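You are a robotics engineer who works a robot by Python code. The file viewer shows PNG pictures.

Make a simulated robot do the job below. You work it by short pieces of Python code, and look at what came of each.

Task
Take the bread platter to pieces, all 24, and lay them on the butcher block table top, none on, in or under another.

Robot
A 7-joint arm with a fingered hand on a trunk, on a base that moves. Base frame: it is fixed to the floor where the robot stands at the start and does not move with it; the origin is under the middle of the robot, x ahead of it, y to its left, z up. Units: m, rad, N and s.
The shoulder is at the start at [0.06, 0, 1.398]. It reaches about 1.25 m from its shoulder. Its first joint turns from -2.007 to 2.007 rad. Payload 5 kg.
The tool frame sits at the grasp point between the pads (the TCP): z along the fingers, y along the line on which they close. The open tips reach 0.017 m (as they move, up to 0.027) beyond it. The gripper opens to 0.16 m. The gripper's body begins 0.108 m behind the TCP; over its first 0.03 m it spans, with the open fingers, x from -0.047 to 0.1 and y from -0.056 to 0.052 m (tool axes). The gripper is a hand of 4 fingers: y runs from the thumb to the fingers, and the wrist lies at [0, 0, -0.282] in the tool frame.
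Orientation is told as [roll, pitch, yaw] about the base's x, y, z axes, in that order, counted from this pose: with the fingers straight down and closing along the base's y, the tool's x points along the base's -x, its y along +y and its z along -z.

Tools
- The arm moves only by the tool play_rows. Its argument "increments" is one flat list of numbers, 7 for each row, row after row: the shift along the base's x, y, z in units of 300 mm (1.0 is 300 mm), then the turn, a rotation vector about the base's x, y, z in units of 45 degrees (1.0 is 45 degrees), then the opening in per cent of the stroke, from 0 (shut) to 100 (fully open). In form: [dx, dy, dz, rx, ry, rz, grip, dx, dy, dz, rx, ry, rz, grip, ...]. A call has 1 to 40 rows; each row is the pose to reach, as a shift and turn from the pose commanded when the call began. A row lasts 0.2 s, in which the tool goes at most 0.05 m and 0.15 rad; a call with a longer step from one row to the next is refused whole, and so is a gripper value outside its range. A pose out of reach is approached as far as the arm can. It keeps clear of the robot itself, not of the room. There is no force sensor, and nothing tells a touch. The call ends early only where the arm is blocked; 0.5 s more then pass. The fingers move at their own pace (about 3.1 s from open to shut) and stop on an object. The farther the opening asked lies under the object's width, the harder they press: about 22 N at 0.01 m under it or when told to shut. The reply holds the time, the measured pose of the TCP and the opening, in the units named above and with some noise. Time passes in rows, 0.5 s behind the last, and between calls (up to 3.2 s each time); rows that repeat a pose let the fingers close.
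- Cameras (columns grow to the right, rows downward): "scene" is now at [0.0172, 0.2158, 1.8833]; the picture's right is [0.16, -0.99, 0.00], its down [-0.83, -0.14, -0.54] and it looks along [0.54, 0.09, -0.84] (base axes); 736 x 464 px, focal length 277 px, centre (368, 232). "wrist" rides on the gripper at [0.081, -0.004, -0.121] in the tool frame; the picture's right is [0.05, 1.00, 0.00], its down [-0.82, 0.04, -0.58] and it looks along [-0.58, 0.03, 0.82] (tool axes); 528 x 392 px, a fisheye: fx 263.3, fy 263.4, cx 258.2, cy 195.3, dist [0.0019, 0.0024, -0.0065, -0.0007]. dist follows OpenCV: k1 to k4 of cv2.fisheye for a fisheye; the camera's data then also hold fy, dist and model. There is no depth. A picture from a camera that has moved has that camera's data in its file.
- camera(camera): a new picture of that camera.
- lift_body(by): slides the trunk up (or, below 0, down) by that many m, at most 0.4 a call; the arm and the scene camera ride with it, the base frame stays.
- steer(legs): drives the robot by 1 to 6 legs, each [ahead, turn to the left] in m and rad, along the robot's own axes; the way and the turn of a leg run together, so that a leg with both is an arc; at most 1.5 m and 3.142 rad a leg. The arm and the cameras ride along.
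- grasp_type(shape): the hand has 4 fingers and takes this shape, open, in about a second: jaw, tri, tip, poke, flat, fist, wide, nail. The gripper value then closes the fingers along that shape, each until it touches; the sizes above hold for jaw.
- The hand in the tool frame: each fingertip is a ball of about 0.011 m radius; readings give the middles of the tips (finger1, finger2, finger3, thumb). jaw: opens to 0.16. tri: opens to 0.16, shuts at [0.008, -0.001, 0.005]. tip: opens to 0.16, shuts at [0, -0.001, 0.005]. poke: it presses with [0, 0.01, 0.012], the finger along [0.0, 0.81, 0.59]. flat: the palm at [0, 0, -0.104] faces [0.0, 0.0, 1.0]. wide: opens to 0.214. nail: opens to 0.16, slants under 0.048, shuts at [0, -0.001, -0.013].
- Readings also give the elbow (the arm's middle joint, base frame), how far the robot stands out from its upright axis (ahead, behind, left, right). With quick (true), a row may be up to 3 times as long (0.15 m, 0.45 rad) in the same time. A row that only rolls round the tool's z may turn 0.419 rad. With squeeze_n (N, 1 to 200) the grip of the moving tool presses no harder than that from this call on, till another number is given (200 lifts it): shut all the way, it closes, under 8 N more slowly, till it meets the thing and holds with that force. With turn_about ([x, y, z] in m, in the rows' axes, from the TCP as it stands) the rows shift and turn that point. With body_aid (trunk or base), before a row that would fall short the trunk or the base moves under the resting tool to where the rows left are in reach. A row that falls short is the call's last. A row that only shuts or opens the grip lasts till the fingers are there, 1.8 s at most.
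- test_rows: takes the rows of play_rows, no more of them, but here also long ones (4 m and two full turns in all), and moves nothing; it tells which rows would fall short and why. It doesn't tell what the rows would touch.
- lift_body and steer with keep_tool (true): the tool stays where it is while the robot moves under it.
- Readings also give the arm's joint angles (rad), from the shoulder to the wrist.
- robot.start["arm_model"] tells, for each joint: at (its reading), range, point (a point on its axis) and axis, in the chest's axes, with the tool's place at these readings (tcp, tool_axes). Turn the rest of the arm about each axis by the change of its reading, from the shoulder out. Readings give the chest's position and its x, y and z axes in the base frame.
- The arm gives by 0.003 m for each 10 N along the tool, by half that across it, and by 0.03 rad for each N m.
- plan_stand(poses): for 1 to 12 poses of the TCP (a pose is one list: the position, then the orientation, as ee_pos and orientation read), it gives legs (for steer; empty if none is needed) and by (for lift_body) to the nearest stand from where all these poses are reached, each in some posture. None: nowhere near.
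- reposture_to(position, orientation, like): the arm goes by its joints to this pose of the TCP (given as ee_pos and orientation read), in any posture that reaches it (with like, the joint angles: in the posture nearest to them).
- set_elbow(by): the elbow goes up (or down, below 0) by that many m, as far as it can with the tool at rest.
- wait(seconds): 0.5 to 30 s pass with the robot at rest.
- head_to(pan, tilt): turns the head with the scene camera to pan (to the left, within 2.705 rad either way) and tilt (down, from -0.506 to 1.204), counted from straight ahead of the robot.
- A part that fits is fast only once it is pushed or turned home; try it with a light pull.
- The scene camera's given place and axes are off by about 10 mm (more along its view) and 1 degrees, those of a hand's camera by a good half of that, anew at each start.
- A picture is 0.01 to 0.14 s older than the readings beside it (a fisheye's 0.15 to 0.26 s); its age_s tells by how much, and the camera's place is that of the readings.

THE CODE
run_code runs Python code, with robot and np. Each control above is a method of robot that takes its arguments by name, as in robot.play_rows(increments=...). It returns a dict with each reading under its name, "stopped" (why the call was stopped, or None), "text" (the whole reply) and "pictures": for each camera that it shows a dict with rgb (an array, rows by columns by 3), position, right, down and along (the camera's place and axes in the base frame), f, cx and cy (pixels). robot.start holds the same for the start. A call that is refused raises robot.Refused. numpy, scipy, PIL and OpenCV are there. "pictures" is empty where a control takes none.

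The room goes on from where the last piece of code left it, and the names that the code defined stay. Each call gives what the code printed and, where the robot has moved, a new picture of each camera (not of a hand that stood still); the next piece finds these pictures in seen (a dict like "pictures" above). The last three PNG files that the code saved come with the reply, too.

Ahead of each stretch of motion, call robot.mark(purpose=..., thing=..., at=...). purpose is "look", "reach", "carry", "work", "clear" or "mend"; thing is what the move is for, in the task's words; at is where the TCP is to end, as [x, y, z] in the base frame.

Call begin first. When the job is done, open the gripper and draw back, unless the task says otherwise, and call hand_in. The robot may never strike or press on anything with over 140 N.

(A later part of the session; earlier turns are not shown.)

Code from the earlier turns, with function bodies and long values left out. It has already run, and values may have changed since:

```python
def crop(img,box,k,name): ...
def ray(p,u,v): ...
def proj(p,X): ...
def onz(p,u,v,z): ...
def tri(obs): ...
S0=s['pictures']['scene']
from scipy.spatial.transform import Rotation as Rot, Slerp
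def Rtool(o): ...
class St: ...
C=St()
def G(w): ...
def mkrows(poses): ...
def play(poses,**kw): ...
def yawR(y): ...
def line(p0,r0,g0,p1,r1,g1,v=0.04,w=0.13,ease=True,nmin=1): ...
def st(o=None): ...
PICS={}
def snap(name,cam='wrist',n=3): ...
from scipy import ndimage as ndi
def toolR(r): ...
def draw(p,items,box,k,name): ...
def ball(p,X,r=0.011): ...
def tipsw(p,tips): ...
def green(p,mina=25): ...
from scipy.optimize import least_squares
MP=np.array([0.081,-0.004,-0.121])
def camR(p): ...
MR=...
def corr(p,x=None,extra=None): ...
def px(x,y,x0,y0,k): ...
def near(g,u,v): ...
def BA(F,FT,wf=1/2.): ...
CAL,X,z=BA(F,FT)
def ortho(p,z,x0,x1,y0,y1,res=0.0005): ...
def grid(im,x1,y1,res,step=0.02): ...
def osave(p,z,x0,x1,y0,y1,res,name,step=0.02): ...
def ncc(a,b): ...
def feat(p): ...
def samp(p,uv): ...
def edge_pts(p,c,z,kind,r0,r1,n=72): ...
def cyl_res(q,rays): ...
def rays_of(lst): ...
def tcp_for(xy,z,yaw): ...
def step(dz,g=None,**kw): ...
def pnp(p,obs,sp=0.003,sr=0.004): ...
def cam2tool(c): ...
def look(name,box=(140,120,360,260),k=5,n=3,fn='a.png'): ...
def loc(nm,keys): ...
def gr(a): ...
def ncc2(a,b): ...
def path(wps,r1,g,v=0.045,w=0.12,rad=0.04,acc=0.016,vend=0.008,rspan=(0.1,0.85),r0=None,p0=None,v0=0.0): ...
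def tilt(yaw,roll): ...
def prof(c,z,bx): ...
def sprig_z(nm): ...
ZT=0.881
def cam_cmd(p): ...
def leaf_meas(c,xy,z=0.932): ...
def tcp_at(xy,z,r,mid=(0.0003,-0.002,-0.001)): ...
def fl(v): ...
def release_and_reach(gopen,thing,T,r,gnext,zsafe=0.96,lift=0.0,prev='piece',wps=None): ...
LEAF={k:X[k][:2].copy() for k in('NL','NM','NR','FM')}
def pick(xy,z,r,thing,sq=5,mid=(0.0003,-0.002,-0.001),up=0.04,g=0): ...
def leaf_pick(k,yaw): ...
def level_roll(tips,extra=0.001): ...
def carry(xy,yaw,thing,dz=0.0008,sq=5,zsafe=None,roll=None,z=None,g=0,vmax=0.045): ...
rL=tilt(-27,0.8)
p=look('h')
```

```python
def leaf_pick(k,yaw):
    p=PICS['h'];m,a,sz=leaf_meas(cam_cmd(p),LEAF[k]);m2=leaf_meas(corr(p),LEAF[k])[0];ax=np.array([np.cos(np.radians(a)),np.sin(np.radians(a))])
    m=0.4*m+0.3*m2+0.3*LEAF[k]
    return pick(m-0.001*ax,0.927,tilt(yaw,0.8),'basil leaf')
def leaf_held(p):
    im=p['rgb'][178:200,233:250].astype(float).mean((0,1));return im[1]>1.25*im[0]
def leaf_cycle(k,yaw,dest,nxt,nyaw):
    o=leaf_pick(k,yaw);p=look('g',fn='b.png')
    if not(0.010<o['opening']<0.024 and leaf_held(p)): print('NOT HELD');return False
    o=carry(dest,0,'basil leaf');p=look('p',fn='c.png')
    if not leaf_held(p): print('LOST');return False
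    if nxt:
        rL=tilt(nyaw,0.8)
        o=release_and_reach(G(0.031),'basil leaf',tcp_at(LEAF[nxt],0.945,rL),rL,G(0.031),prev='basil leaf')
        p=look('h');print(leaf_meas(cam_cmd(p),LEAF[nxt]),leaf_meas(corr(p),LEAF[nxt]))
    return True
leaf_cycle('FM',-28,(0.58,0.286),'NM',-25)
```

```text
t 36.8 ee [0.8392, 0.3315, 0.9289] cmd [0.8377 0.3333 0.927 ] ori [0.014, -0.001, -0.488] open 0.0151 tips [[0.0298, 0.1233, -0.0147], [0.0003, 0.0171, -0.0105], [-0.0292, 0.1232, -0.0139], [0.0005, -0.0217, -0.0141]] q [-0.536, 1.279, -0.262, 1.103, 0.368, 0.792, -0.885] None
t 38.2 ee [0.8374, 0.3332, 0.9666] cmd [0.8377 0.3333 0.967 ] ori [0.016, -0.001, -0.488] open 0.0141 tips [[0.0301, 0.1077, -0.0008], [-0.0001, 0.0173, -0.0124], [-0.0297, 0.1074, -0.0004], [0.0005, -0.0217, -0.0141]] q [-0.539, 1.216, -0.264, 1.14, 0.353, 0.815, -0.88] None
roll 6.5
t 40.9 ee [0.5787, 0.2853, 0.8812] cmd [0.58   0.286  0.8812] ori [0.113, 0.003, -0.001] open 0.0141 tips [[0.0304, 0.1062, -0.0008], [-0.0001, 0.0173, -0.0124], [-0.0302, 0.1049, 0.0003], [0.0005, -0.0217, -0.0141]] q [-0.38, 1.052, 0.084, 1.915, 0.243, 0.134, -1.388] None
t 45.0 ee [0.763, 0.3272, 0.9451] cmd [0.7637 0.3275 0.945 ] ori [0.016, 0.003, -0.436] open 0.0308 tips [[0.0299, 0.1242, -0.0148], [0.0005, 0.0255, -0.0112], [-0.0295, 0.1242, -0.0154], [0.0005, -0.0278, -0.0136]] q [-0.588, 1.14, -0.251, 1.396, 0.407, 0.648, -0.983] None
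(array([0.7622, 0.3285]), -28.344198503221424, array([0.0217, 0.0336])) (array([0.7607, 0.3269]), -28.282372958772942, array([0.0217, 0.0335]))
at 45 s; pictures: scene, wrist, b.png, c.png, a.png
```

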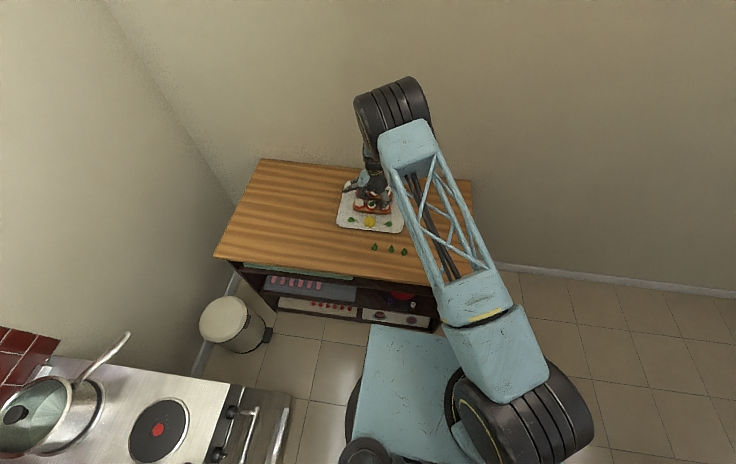

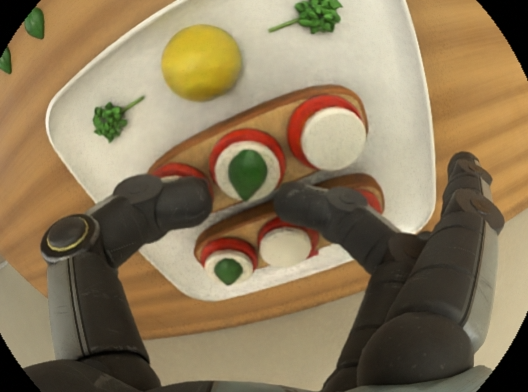

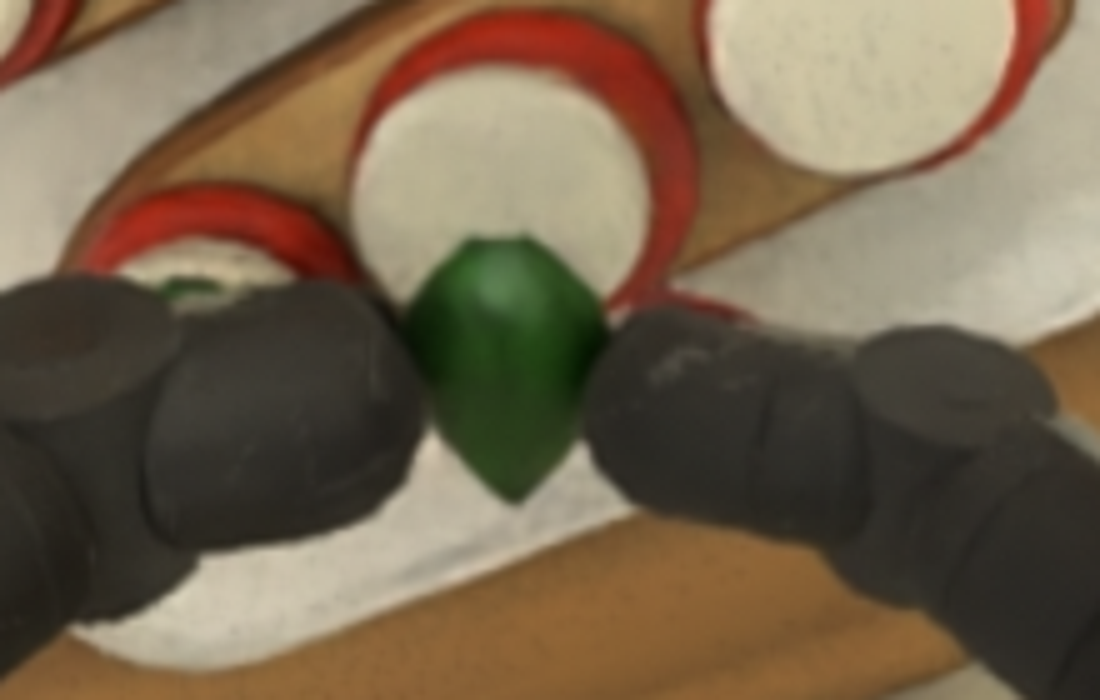

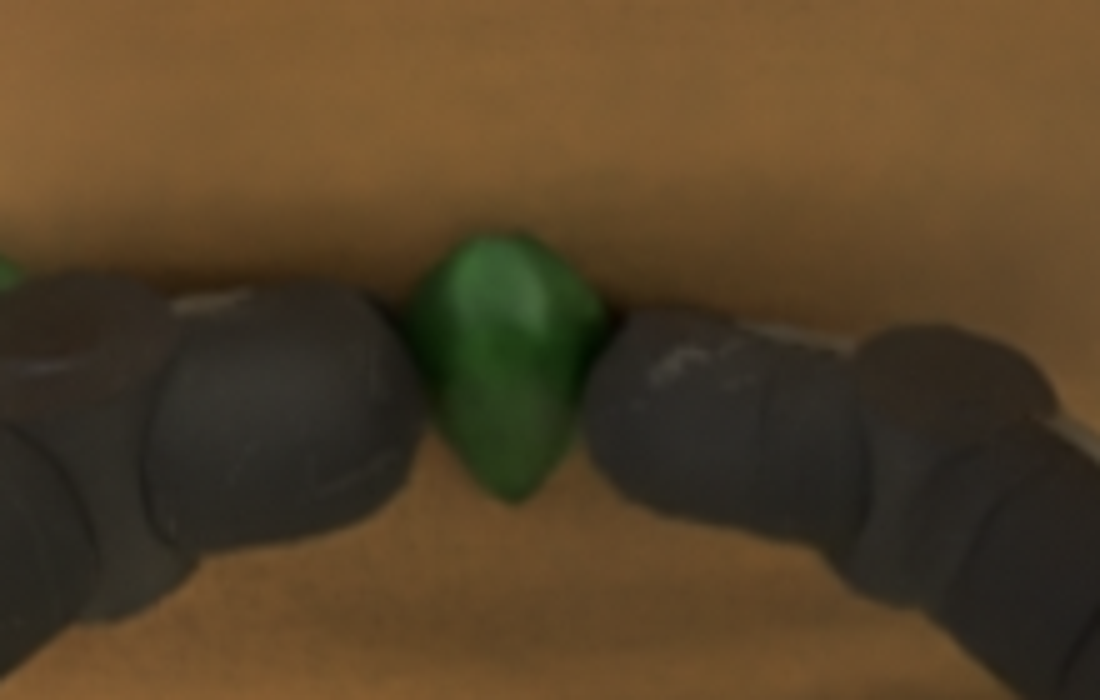

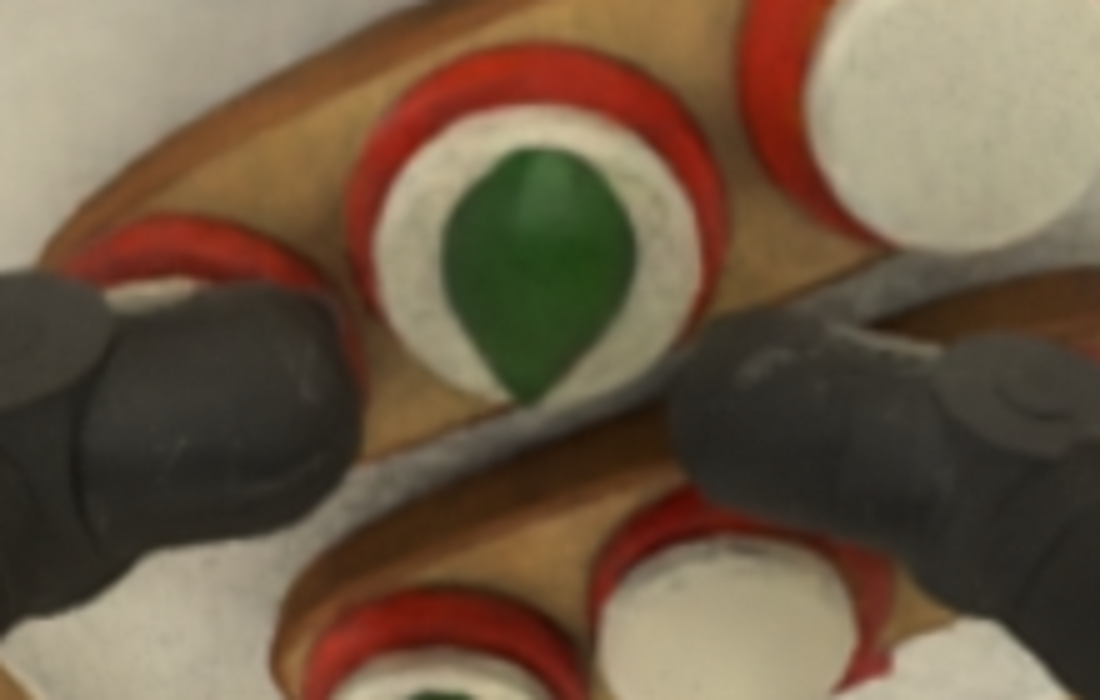

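```python
if leaf_cycle('NM',-26,(0.58,0.344),'FR',-29):
    print(leaf_cycle('FR',-29,(0.58,0.402),'NR',-28))
```

```text
t 48.4 ee [0.7625, 0.3292, 0.9262] cmd [0.7621 0.3294 0.927 ] ori [0.02, 0.001, -0.453] open 0.0155 tips [[0.0308, 0.101, 0.0005], [0.0, 0.017, -0.0111], [-0.0298, 0.1028, 0.0004], [-0.0004, -0.0223, -0.0137]] q [-0.586, 1.168, -0.246, 1.386, 0.412, 0.627, -0.965] None
t 49.7 ee [0.7619, 0.3283, 0.9672] cmd [0.7621 0.3294 0.967 ] ori [0.018, 0.003, -0.455] open 0.0148 tips [[0.03, 0.1019, 0.0019], [-0.0001, 0.0167, -0.0116], [-0.03, 0.1008, 0.001], [-0.0004, -0.0223, -0.0137]] q [-0.593, 1.103, -0.253, 1.417, 0.394, 0.66, -0.955] None
roll 7.75
t 52.1 ee [0.5796, 0.3436, 0.882] cmd [0.58   0.344  0.8822] ori [0.135, 0.003, -0.002] open 0.0148 tips [[0.03, 0.1019, 0.0019], [0.0, 0.0169, -0.0106], [-0.03, 0.1008, 0.001], [-0.0004, -0.0223, -0.0137]] q [-0.464, 1.07, 0.08, 1.848, 0.311, 0.169, -1.374] None
t 56.6 ee [0.8403, 0.275, 0.9448] cmd [0.841  0.2773 0.945 ] ori [0.011, -0.001, -0.504] open 0.0312 tips [[0.0306, 0.1236, -0.0149], [-0.0002, 0.0256, -0.0107], [-0.0298, 0.1246, -0.0152], [0.0004, -0.0287, -0.0144]] q [-0.487, 1.223, -0.272, 1.192, 0.382, 0.766, -0.955] None
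(array([0.8411, 0.2775]), -27.839104574752902, array([0.022 , 0.0337])) (array([0.8399, 0.2756]), -27.76906654667198, array([0.0219, 0.0336]))
t 58.6 ee [0.8404, 0.2776, 0.9265] cmd [0.8407 0.2785 0.927 ] ori [0.013, -0.003, -0.504] open 0.022 tips [[0.03, 0.1136, -0.0048], [0.0003, 0.0178, -0.0138], [-0.03, 0.1132, -0.0046], [-0.0001, -0.0245, -0.0158]] q [-0.483, 1.25, -0.265, 1.178, 0.382, 0.75, -0.951] None
t 60.0 ee [0.8416, 0.2783, 0.9676] cmd [0.8407 0.2785 0.967 ] ori [0.013, -0.003, -0.504] open 0.0139 tips [[0.0305, 0.1062, -0.0014], [-0.0002, 0.016, -0.0112], [-0.0299, 0.1055, -0.0007], [-0.0002, -0.0222, -0.0128]] q [-0.496, 1.192, -0.286, 1.211, 0.391, 0.782, -0.96] None
roll 6.0
t 62.9 ee [0.5796, 0.4017, 0.8825] cmd [0.58   0.402  0.8824] ori [0.107, -0.001, -0.001] open 0.0136 tips [[0.03, 0.1014, 0.0016], [-0.0009, 0.018, -0.0107], [-0.0299, 0.0998, 0.0017], [0.0002, -0.021, -0.0138]] q [-0.616, 1.091, 0.007, 1.754, 0.333, 0.248, -1.272] None
t 67.0 ee [0.7654, 0.2717, 0.9445] cmd [0.7664 0.2731 0.945 ] ori [0.015, 0.002, -0.492] open 0.0303 tips [[0.03, 0.1234, -0.0153], [-0.0001, 0.0264, -0.0122], [-0.0305, 0.1247, -0.0149], [0.0003, -0.0276, -0.0138]] q [-0.531, 1.117, -0.257, 1.459, 0.429, 0.613, -1.019] None
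(array([0.7657, 0.2737]), -27.937184127823876, array([0.0215, 0.033 ])) (array([0.7638, 0.2716]), -28.06269583003953, array([0.0212, 0.0326]))
True
at 67 s; pictures: scene, wrist, b.png, c.png, a.png
```

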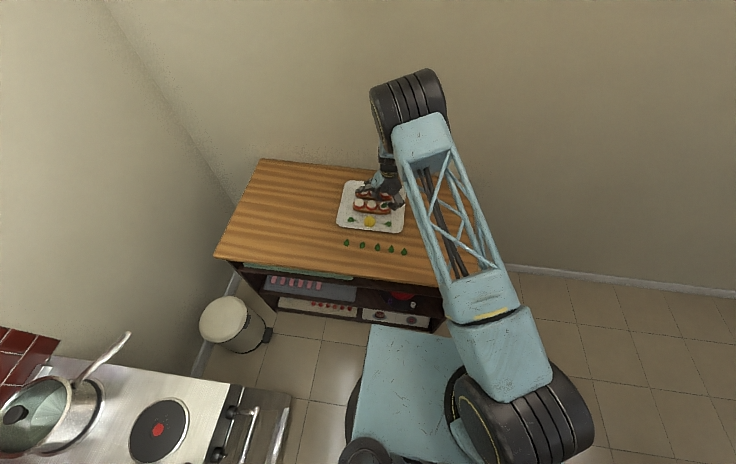

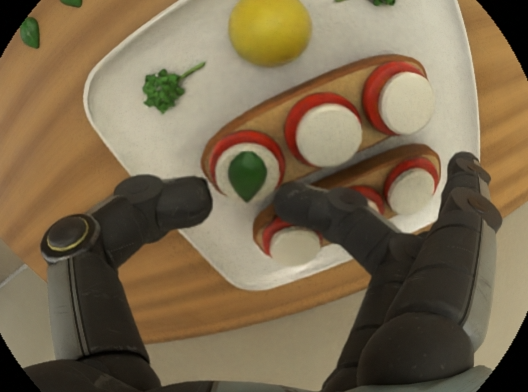

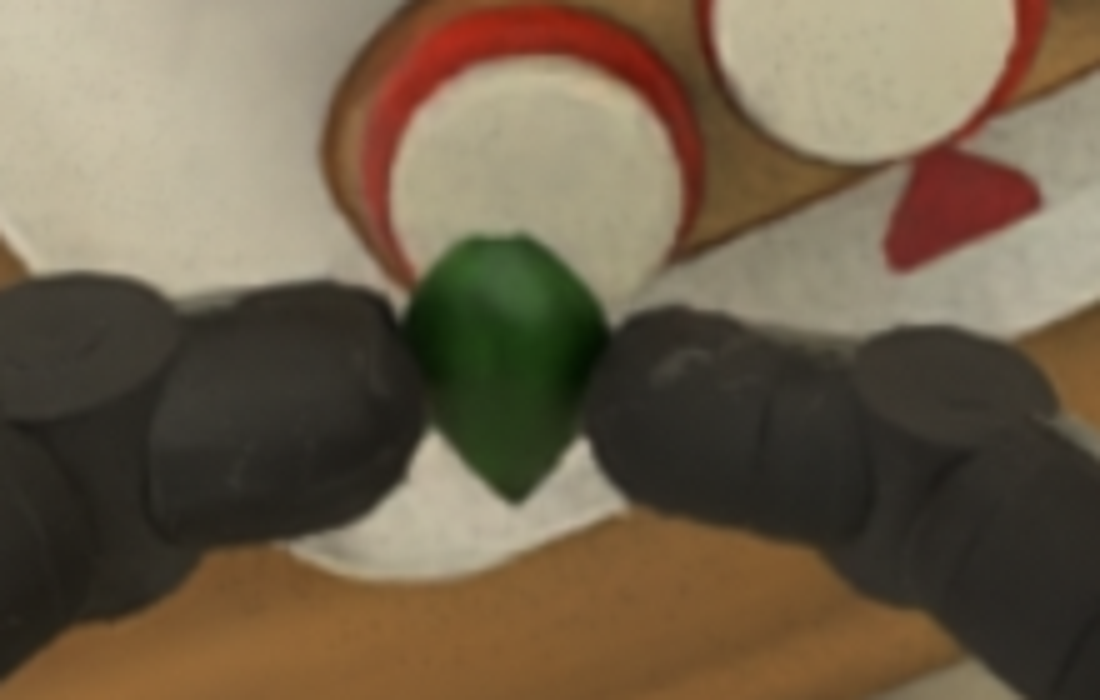

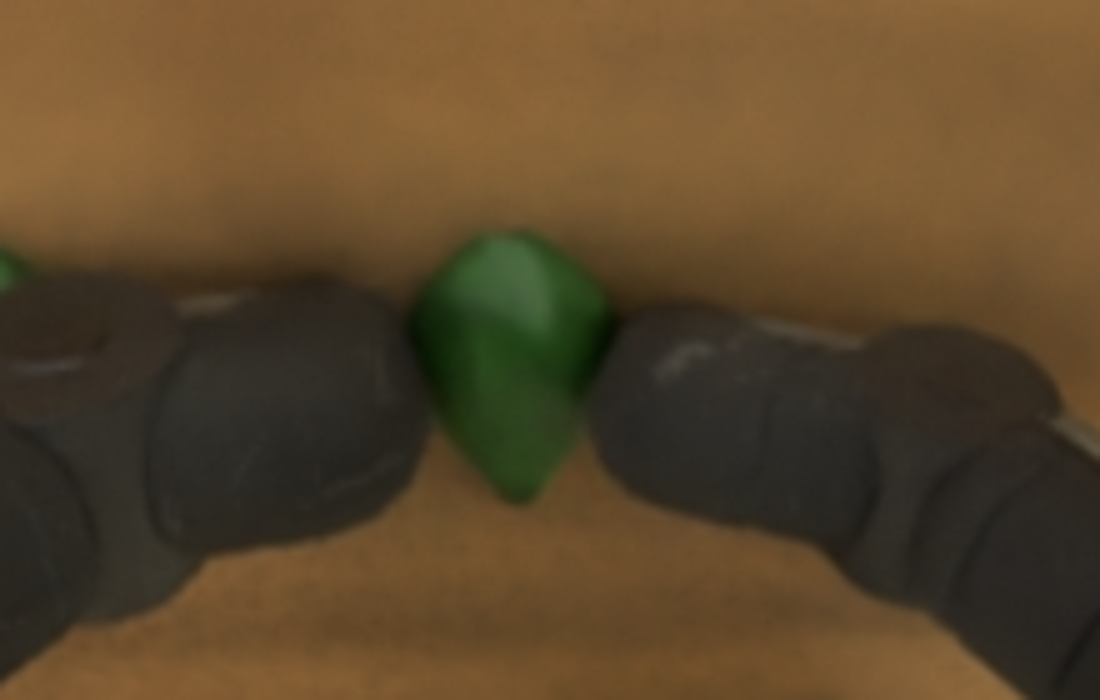

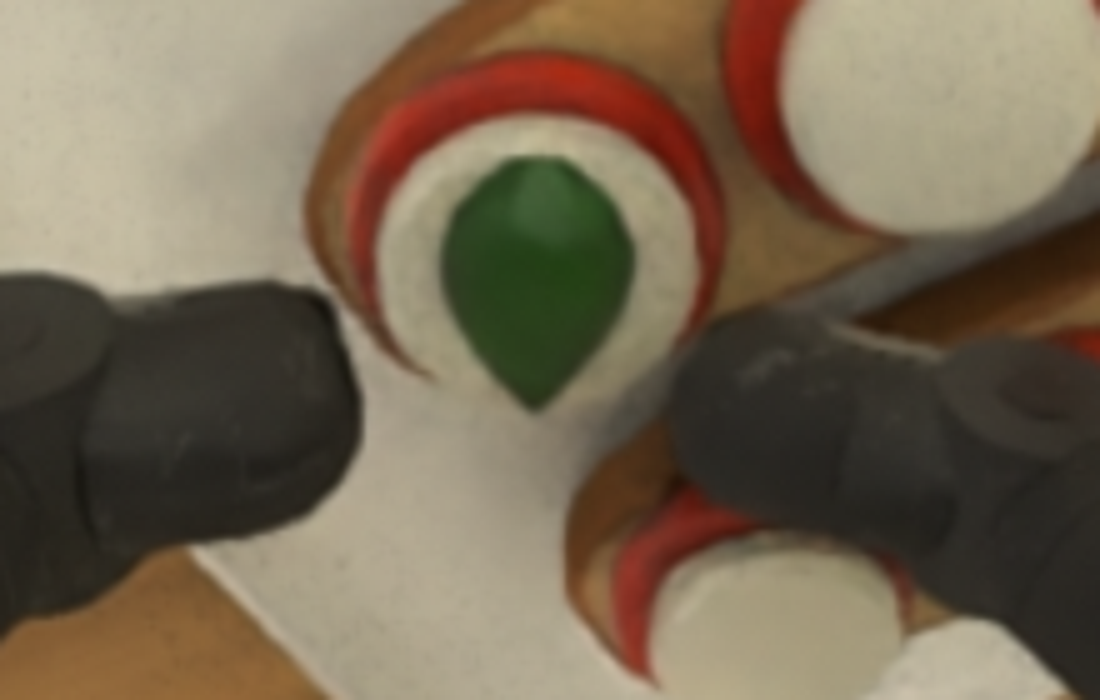

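```python
def pick2(xy,z,r,thing,sq=5,mid=(0.0003,-0.002,-0.001),up=0.04,g=0,nsh=5):
    T=tcp_at(xy,z,r,mid)
    robot.mark(purpose='reach',thing=thing,at=fl(T))
    h=C.p[2]-z
    rows=[(np.array([T[0],T[1],z+h*f]),r,C.g) for f in (0.55,0.2,0.0)]
    o=play(rows,squeeze_n=sq)
    robot.mark(purpose='carry',thing=thing,at=fl(T+[0,0,up]))
    rows=[(T+[0,0,0.0002*(i+1)/nsh],r,g) for i in range(nsh)]
    rows+=[(T+[0,0,d],r,g) for d in (0.008,0.016,0.028,up)]
    o=play(rows,squeeze_n=sq);st()
    return o
p=PICS['h'];m=0.4*leaf_meas(cam_cmd(p),LEAF['NR'])[0]+0.3*leaf_meas(corr(p),LEAF['NR'])[0]+0.3*LEAF['NR']
o=pick2(m-0.001*np.array([0.88,-0.47]),0.9273,tilt(-28,1.0),'basil leaf');p=look('g');print(leaf_held(p))
```

```text
t 71.0 ee [0.7649, 0.2732, 0.9676] cmd [0.7653 0.2745 0.9673] ori [0.017, 0.001, -0.491] open 0.0 tips [[0.0301, 0.1227, -0.014], [-0.0004, 0.008, -0.0117], [-0.0305, 0.1247, -0.0149], [0.0, -0.0125, -0.0145]] q [-0.534, 1.079, -0.255, 1.482, 0.41, 0.621, -1.005] None
False
at 71 s; pictures: scene, wrist, a.png
```

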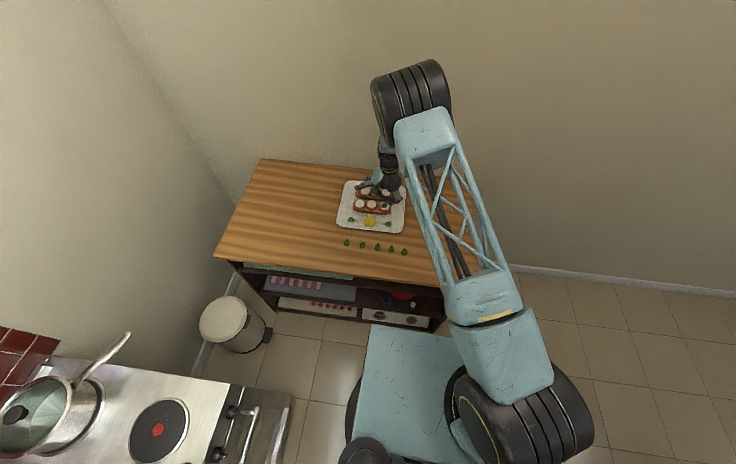

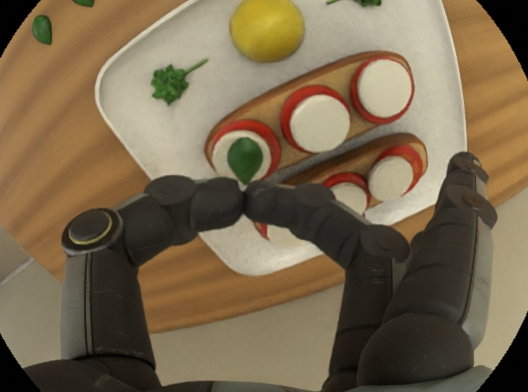

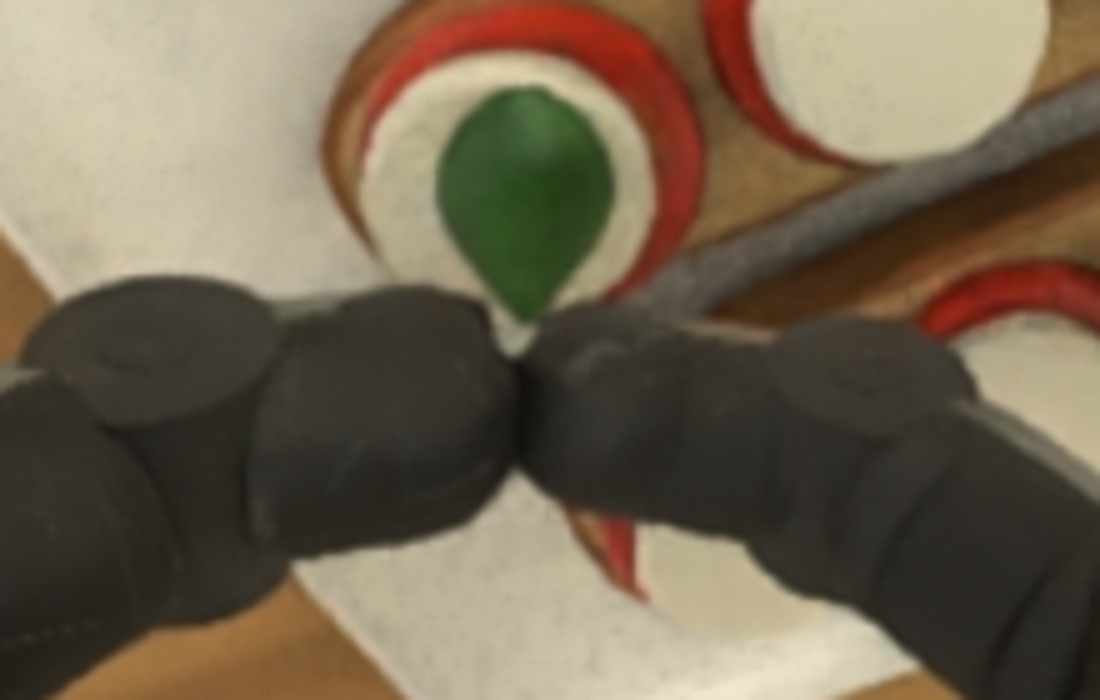

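```python
p=PICS['g'];a=leaf_meas(cam_cmd(p),LEAF['NR']);b=leaf_meas(corr(p),LEAF['NR']);print(a,b)
LEAF['NR']=(a[0]+b[0])/2
rL=tilt(-28,0.8);T=tcp_at(LEAF['NR'],0.943,rL)
robot.mark(purpose='mend',thing='basil leaf',at=fl(T))
o=play(line(C.p,C.r,0,T,rL,G(0.0295),v=0.008));st()
p=look('h');print(leaf_meas(cam_cmd(p),LEAF['NR']),leaf_meas(corr(p),LEAF['NR']))
```

```text
(array([0.7649, 0.2731]), -26.097165346854474, array([0.0223, 0.0337])) (array([0.7643, 0.2724]), -26.101934686193164, array([0.0222, 0.0336]))
t 72.2 ee [0.7656, 0.2739, 0.9433] cmd [0.7658 0.2744 0.943 ] ori [0.017, 0.001, -0.491] open 0.0281 tips [[0.0301, 0.1252, -0.0152], [-0.0007, 0.0249, -0.0111], [-0.0303, 0.1245, -0.0154], [0.0003, -0.0263, -0.0144]] q [-0.525, 1.117, -0.243, 1.463, 0.412, 0.6, -1.005] None
(array([0.7636, 0.2735]), -27.49458982667425, array([0.0219, 0.0332])) (array([0.7625, 0.2733]), -27.37401926141476, array([0.0218, 0.033 ]))
at 72 s; pictures: scene, wrist, a.png
```

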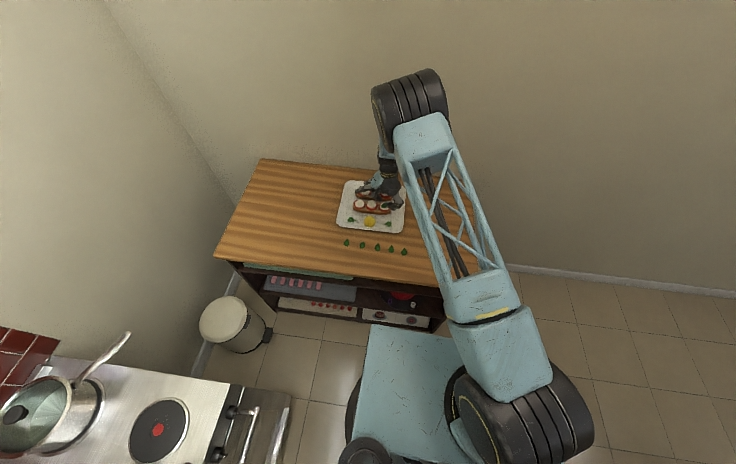

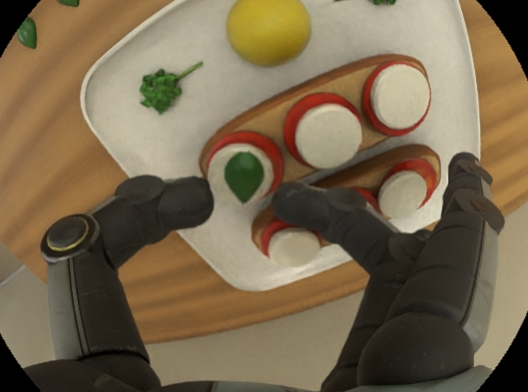

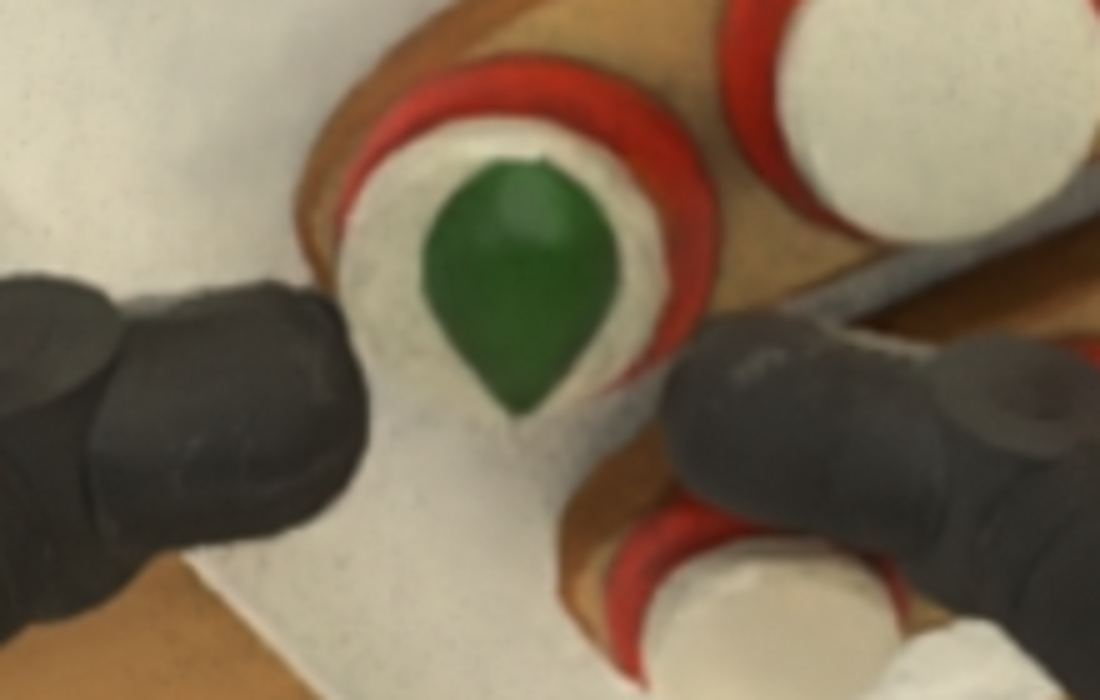

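```python
c=cam_cmd(PICS['h']);osave(c,0.929,0.72,0.90,0.22,0.44,0.00025,'a.png')
c=cam_cmd(PICS['g']);osave(c,0.929,0.72,0.90,0.22,0.44,0.00025,'b.png')
```

```text
at 72 s; pictures: a.png, b.png
```

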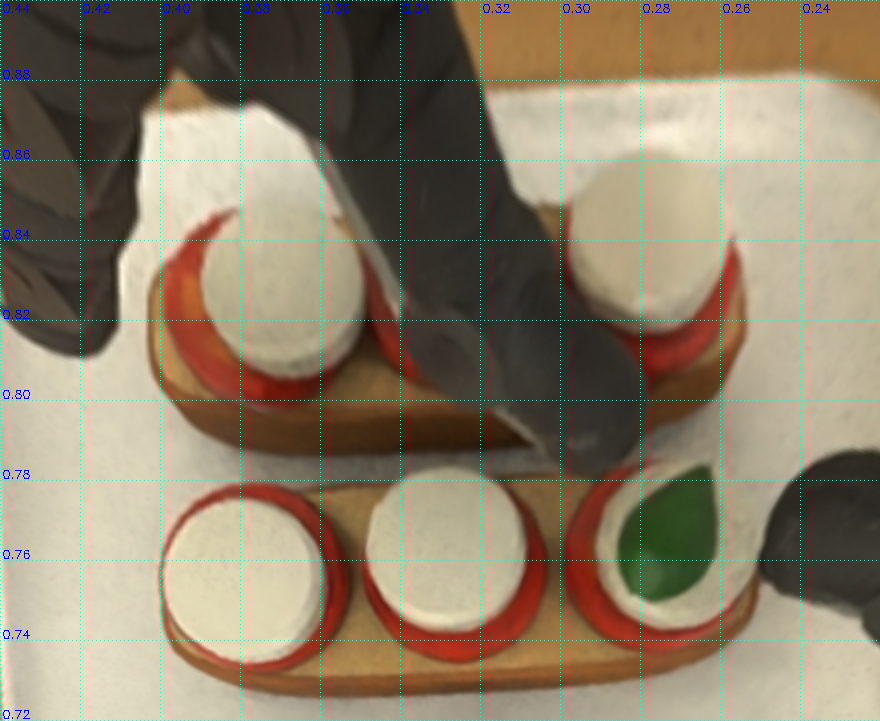

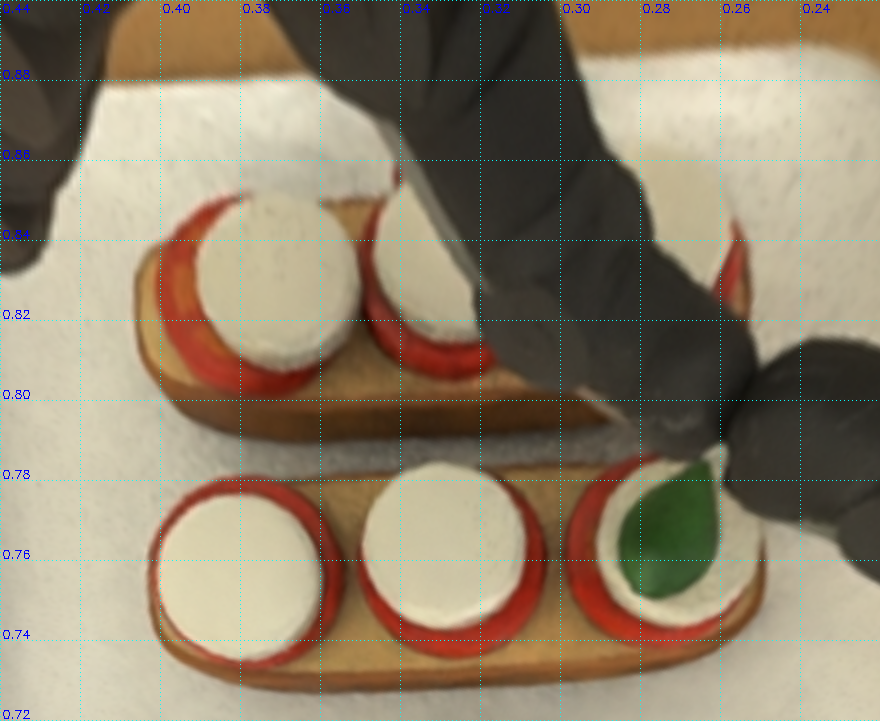

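```python
MOZ={'FL':np.array([0.831,0.370]),'NL':np.array([0.7565,0.380]),'NM':np.array([0.764,0.329]),'FM':np.array([0.835,0.326]),'FR':np.array([0.842,0.278]),'NR':np.array([0.7635,0.270])}
def disc_edges(c,xy,z,kind,r0,r1,n=120):
    out=[];rs=np.arange(r0,r1,0.0002)
    for a in np.linspace(0,2*np.pi,n,endpoint=False):
        P=np.stack([xy[0]+rs*np.cos(a),xy[1]+rs*np.sin(a),np.full(len(rs),z)],1);uv=proj(c,P);s=samp(c,uv)+1
        R,Gc,B=s.T
        if kind=='moz':
            w=(B/R>0.6)&(Gc/R<1.06)&(R>80)
            if not w[0]: continue
            idx=np.nonzero(~w)[0]
            if len(idx)==0: continue
            i=idx[0];k=min(len(rs)-1,i+7)
            if not(B[k]/R[k]<0.55 and R[k]>55): continue
            lo=max(0,i-8);hi=min(len(rs)-1,i+6)
            j=lo+np.argmin(np.diff(B[lo:hi+1]));out.append((uv[j]+uv[j+1])/2)
        else:
            w=(Gc/R<0.52)
            idx=np.nonzero(w[:-1]&~w[1:])[0]
            if len(idx)==0: continue
            i=idx[-1];k=min(len(rs)-1,i+7)
            if (B[k]/R[k]>0.6 and R[k]<90): continue
            out.append(uv[i])
    return np.array(out)
DISC={'moz':(0.0200,0.9255,0.9300,0.012,0.028),'tom':(0.0243,0.9155,0.9210,0.016,0.031)}
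def disc_meas(c,xy,kind,show=None):
    r,z0,z1,ra,rb=DISC[kind]
    for it in range(2):
        uv=disc_edges(c,xy,(z0+z1)/2,kind,ra,rb);R=rays_of([(c,uv)])
        f=least_squares(lambda q:cyl_res(np.array([q[0],q[1],r,z0,z1]),R),xy,loss='cauchy',f_scale=0.0004,x_scale=0.001);xy=f.x
    if show:
        t=np.linspace(0,2*np.pi,60);circ=lambda z:proj(c,np.stack([xy[0]+r*np.cos(t),xy[1]+r*np.sin(t),np.full(60,z)],1))
        draw(c,[(uv,(0,255,255)),(circ(z1),(0,0,255))],(130,100,360,260),5,show)
    return xy,len(uv),round(float(np.median(abs(f.fun))),5),round(float(np.median(f.fun)),5)
rM=tilt(-60,1.0);T=tcp_at(MOZ['FL'],0.948,rM)
robot.mark(purpose='reach',thing='mozzarella slice',at=fl(T))
o=play(path([(C.p+T)/2+[0,0,0.015],T],rM,G(0.047)));st()
p=snap('h');print(disc_meas(cam_cmd(p),MOZ['FL'],'moz','a.png'),disc_meas(corr(p),MOZ['FL'],'moz'))
```

```text
t 74.2 ee [0.8322, 0.3687, 0.947] cmd [0.8329 0.3707 0.948 ] ori [0.011, -0.004, -1.042] open 0.0471 tips [[0.0301, 0.1252, -0.0152], [-0.0001, 0.0345, -0.0117], [-0.0303, 0.1245, -0.0154], [0.0005, -0.0358, -0.0144]] q [-0.654, 1.293, -0.422, 1.077, 0.543, 0.86, -0.365] None
(array([0.8331, 0.375 ]), 115, 0.00015, -0.00013) (array([0.8311, 0.3727]), 115, 0.00027, -0.00027)
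at 74 s; pictures: scene, wrist, a.png
```

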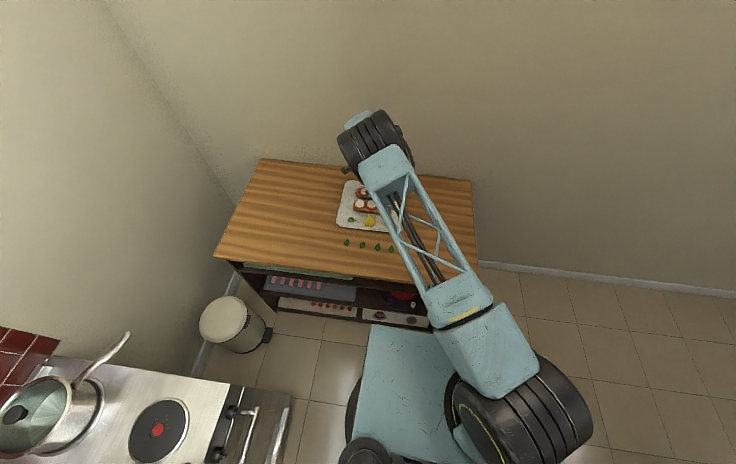

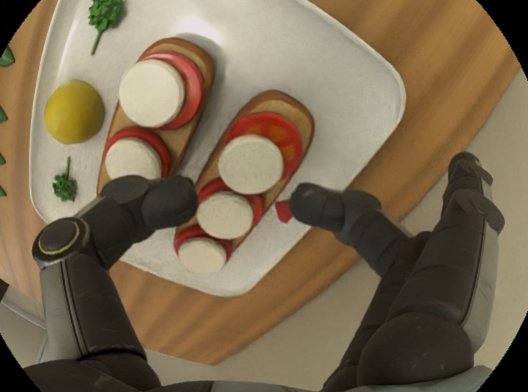

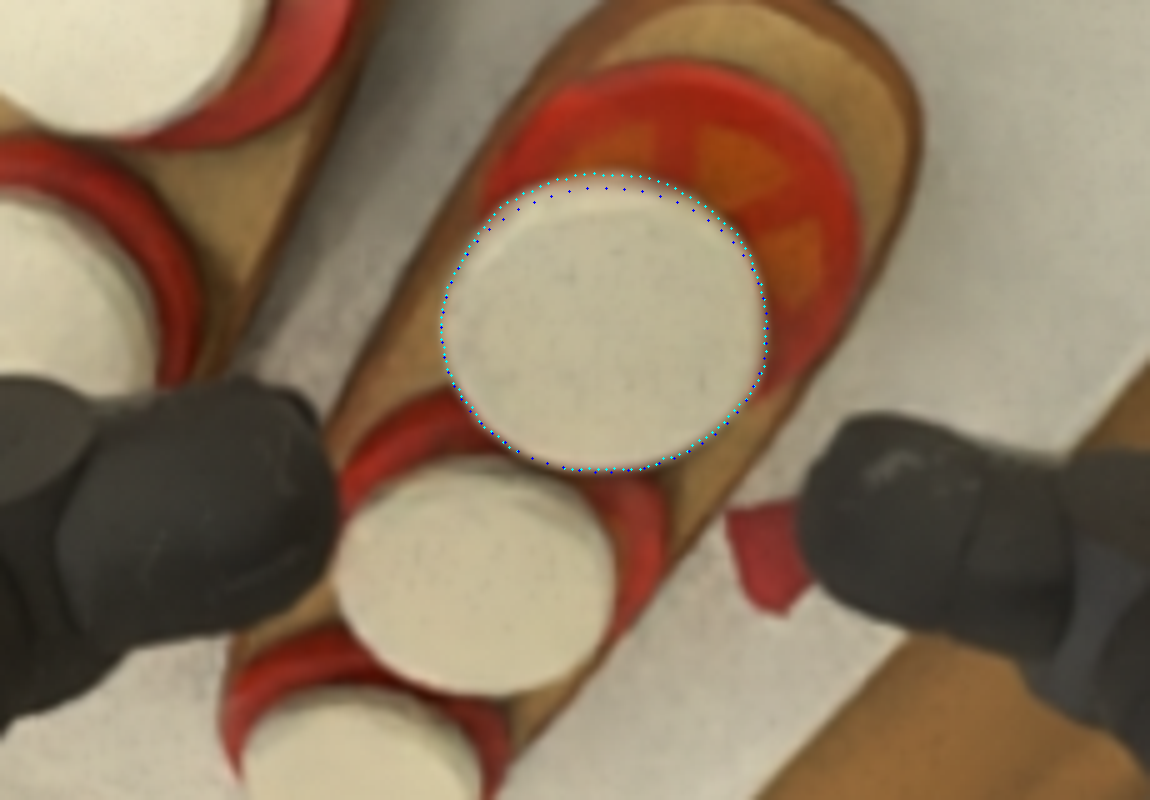

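```python
def disc_est(k,D,kind):
    p=PICS['h'];a=disc_meas(cam_cmd(p),D[k],kind);b=disc_meas(corr(p),D[k],kind);print(a,b);return 0.6*a[0]+0.4*b[0]
o=pick(disc_est('FL',MOZ,'moz'),0.9225,tilt(-60,1.5),'mozzarella slice',mid=(0.0003,-0.001,-0.001),up=0.044);p=look('g')
```

```text
(array([0.8331, 0.375 ]), 115, 0.00015, -0.00013) (array([0.8311, 0.3727]), 115, 0.00027, -0.00027)
t 76.6 ee [0.833, 0.3737, 0.9214] cmd [0.8333 0.3743 0.9225] ori [0.028, -0.003, -1.046] open 0.0303 tips [[0.03, 0.1129, -0.0065], [-0.0002, 0.024, -0.0118], [-0.0304, 0.1142, -0.0056], [-0.0003, -0.0301, -0.0136]] q [-0.649, 1.326, -0.408, 1.061, 0.548, 0.824, -0.36] None
t 77.9 ee [0.8333, 0.3745, 0.9668] cmd [0.8333 0.3743 0.9665] ori [0.028, -0.003, -1.046] open 0.0298 tips [[0.0301, 0.1012, 0.0018], [-0.0002, 0.024, -0.0118], [-0.0301, 0.1002, 0.0012], [-0.0003, -0.0301, -0.0136]] q [-0.665, 1.265, -0.431, 1.1, 0.553, 0.855, -0.368] None
at 78 s; pictures: scene, wrist, a.png
```

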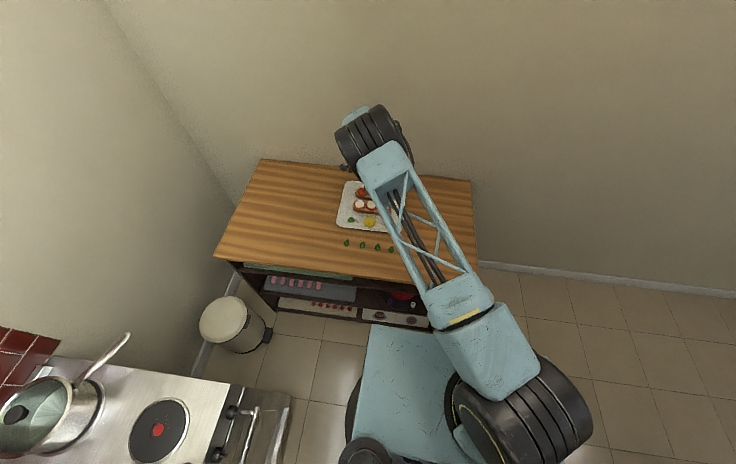

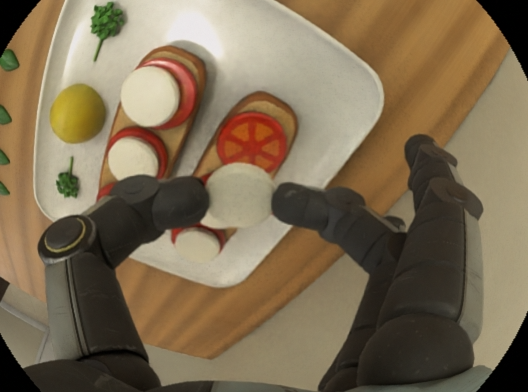

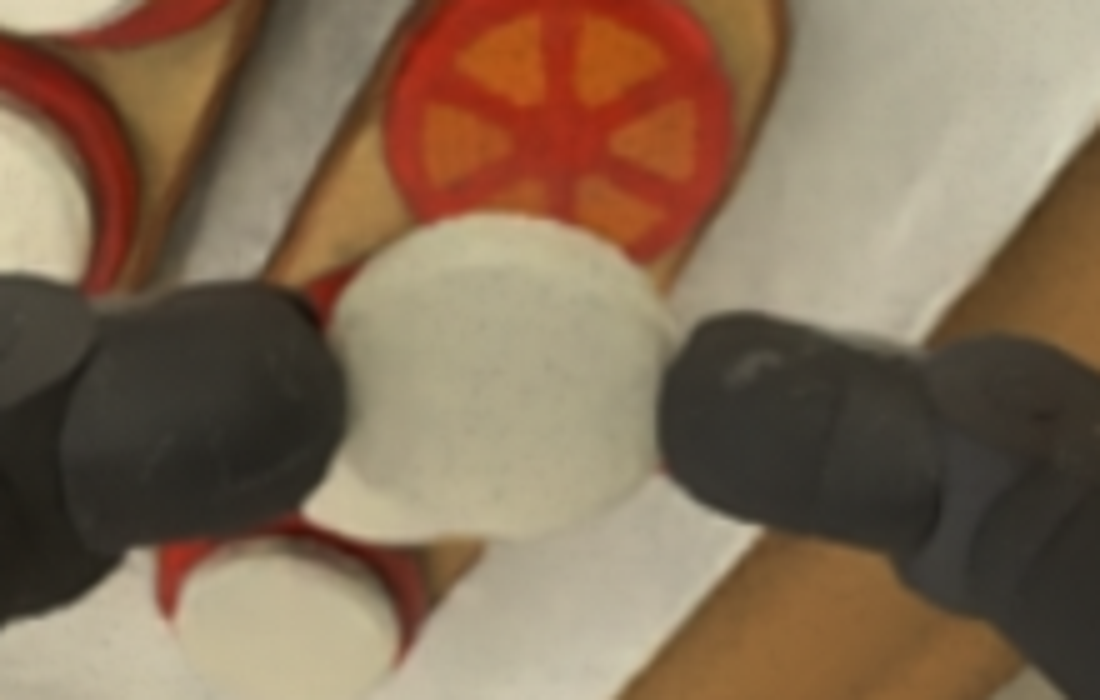

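```python
print('wall foot',onz(S0,480,266,0),onz(S0,555,275,0),'table',[onz(S0,u,v,0.875) for u,v in [(261,158),(471,181),(479,290),(214,256)]])
o=carry((0.54,-0.02),-60,'mozzarella slice',roll=5.5,z=0.8865);p=look('p')
```

```text
wall foot [ 1.0548 -0.4639  0.    ] [ 1.0695 -1.0037  0.    ] table [array([1.024 , 0.9483, 0.875 ]), array([ 1.0363, -0.1294,  0.875 ]), array([ 0.4689, -0.1389,  0.875 ]), array([0.4422, 0.9253, 0.875 ])]
roll 5.5
t 81.5 ee [0.5392, -0.0215, 0.8866] cmd [ 0.54   -0.02    0.8865] ori [0.092, 0.004, -1.049] open 0.0298 tips [[0.0301, 0.1012, 0.0018], [-0.0002, 0.024, -0.0118], [-0.0301, 0.1002, 0.0012], [-0.0003, -0.0301, -0.0136]] q [0.248, 1.018, 0.178, 2.199, 0.579, -0.168, -1.257] None
at 82 s; pictures: scene, wrist, a.png
```

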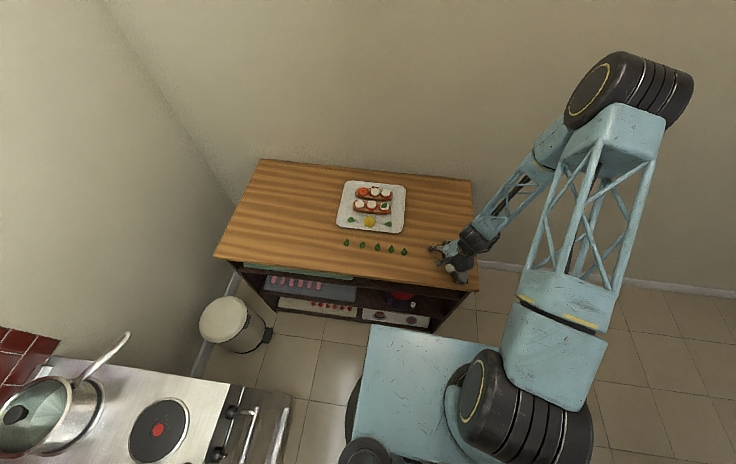

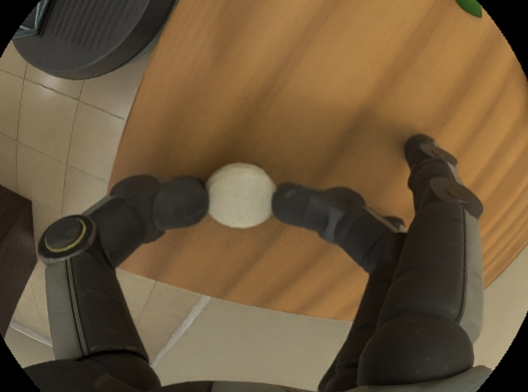

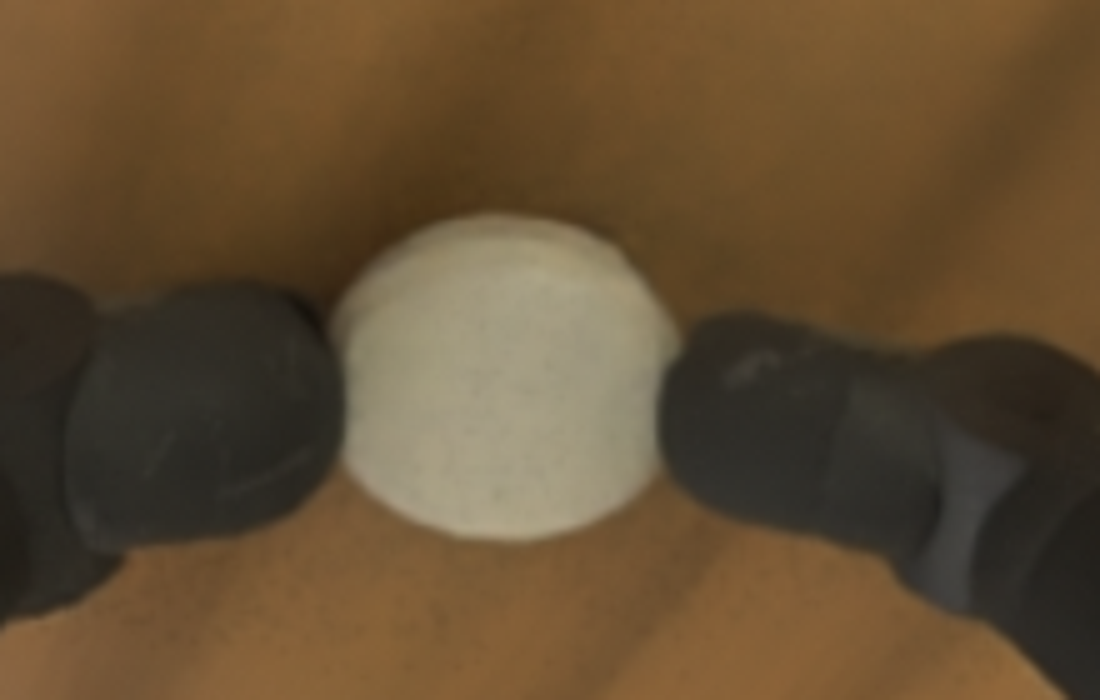

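```python
def to_disc(k,D,kind,gopen,gnext,prev,thing,yaw=-60,roll=1.5,z=0.948,lift=0.0):
    r=tilt(yaw,roll)
    o=release_and_reach(G(gopen),thing,tcp_at(D[k],z,r),r,G(gnext),prev=prev,lift=lift)
    p=snap('h');print(disc_meas(cam_cmd(p),D[k],kind,'a.png'))
to_disc('FM',MOZ,'moz',0.047,0.047,'mozzarella slice','mozzarella slice')
```

```text
t 86.7 ee [0.8354, 0.3262, 0.9471] cmd [0.8369 0.3268 0.948 ] ori [0.023, 0.003, -1.047] open 0.0489 tips [[0.0296, 0.1224, -0.0119], [0.0005, 0.0339, -0.0118], [-0.0299, 0.1244, -0.0153], [-0.0001, -0.0371, -0.0136]] q [-0.59, 1.255, -0.37, 1.152, 0.504, 0.798, -0.414] None
(array([0.8383, 0.3266]), 120, 0.00019, 0.0001)
at 87 s; pictures: scene, wrist, a.png
```

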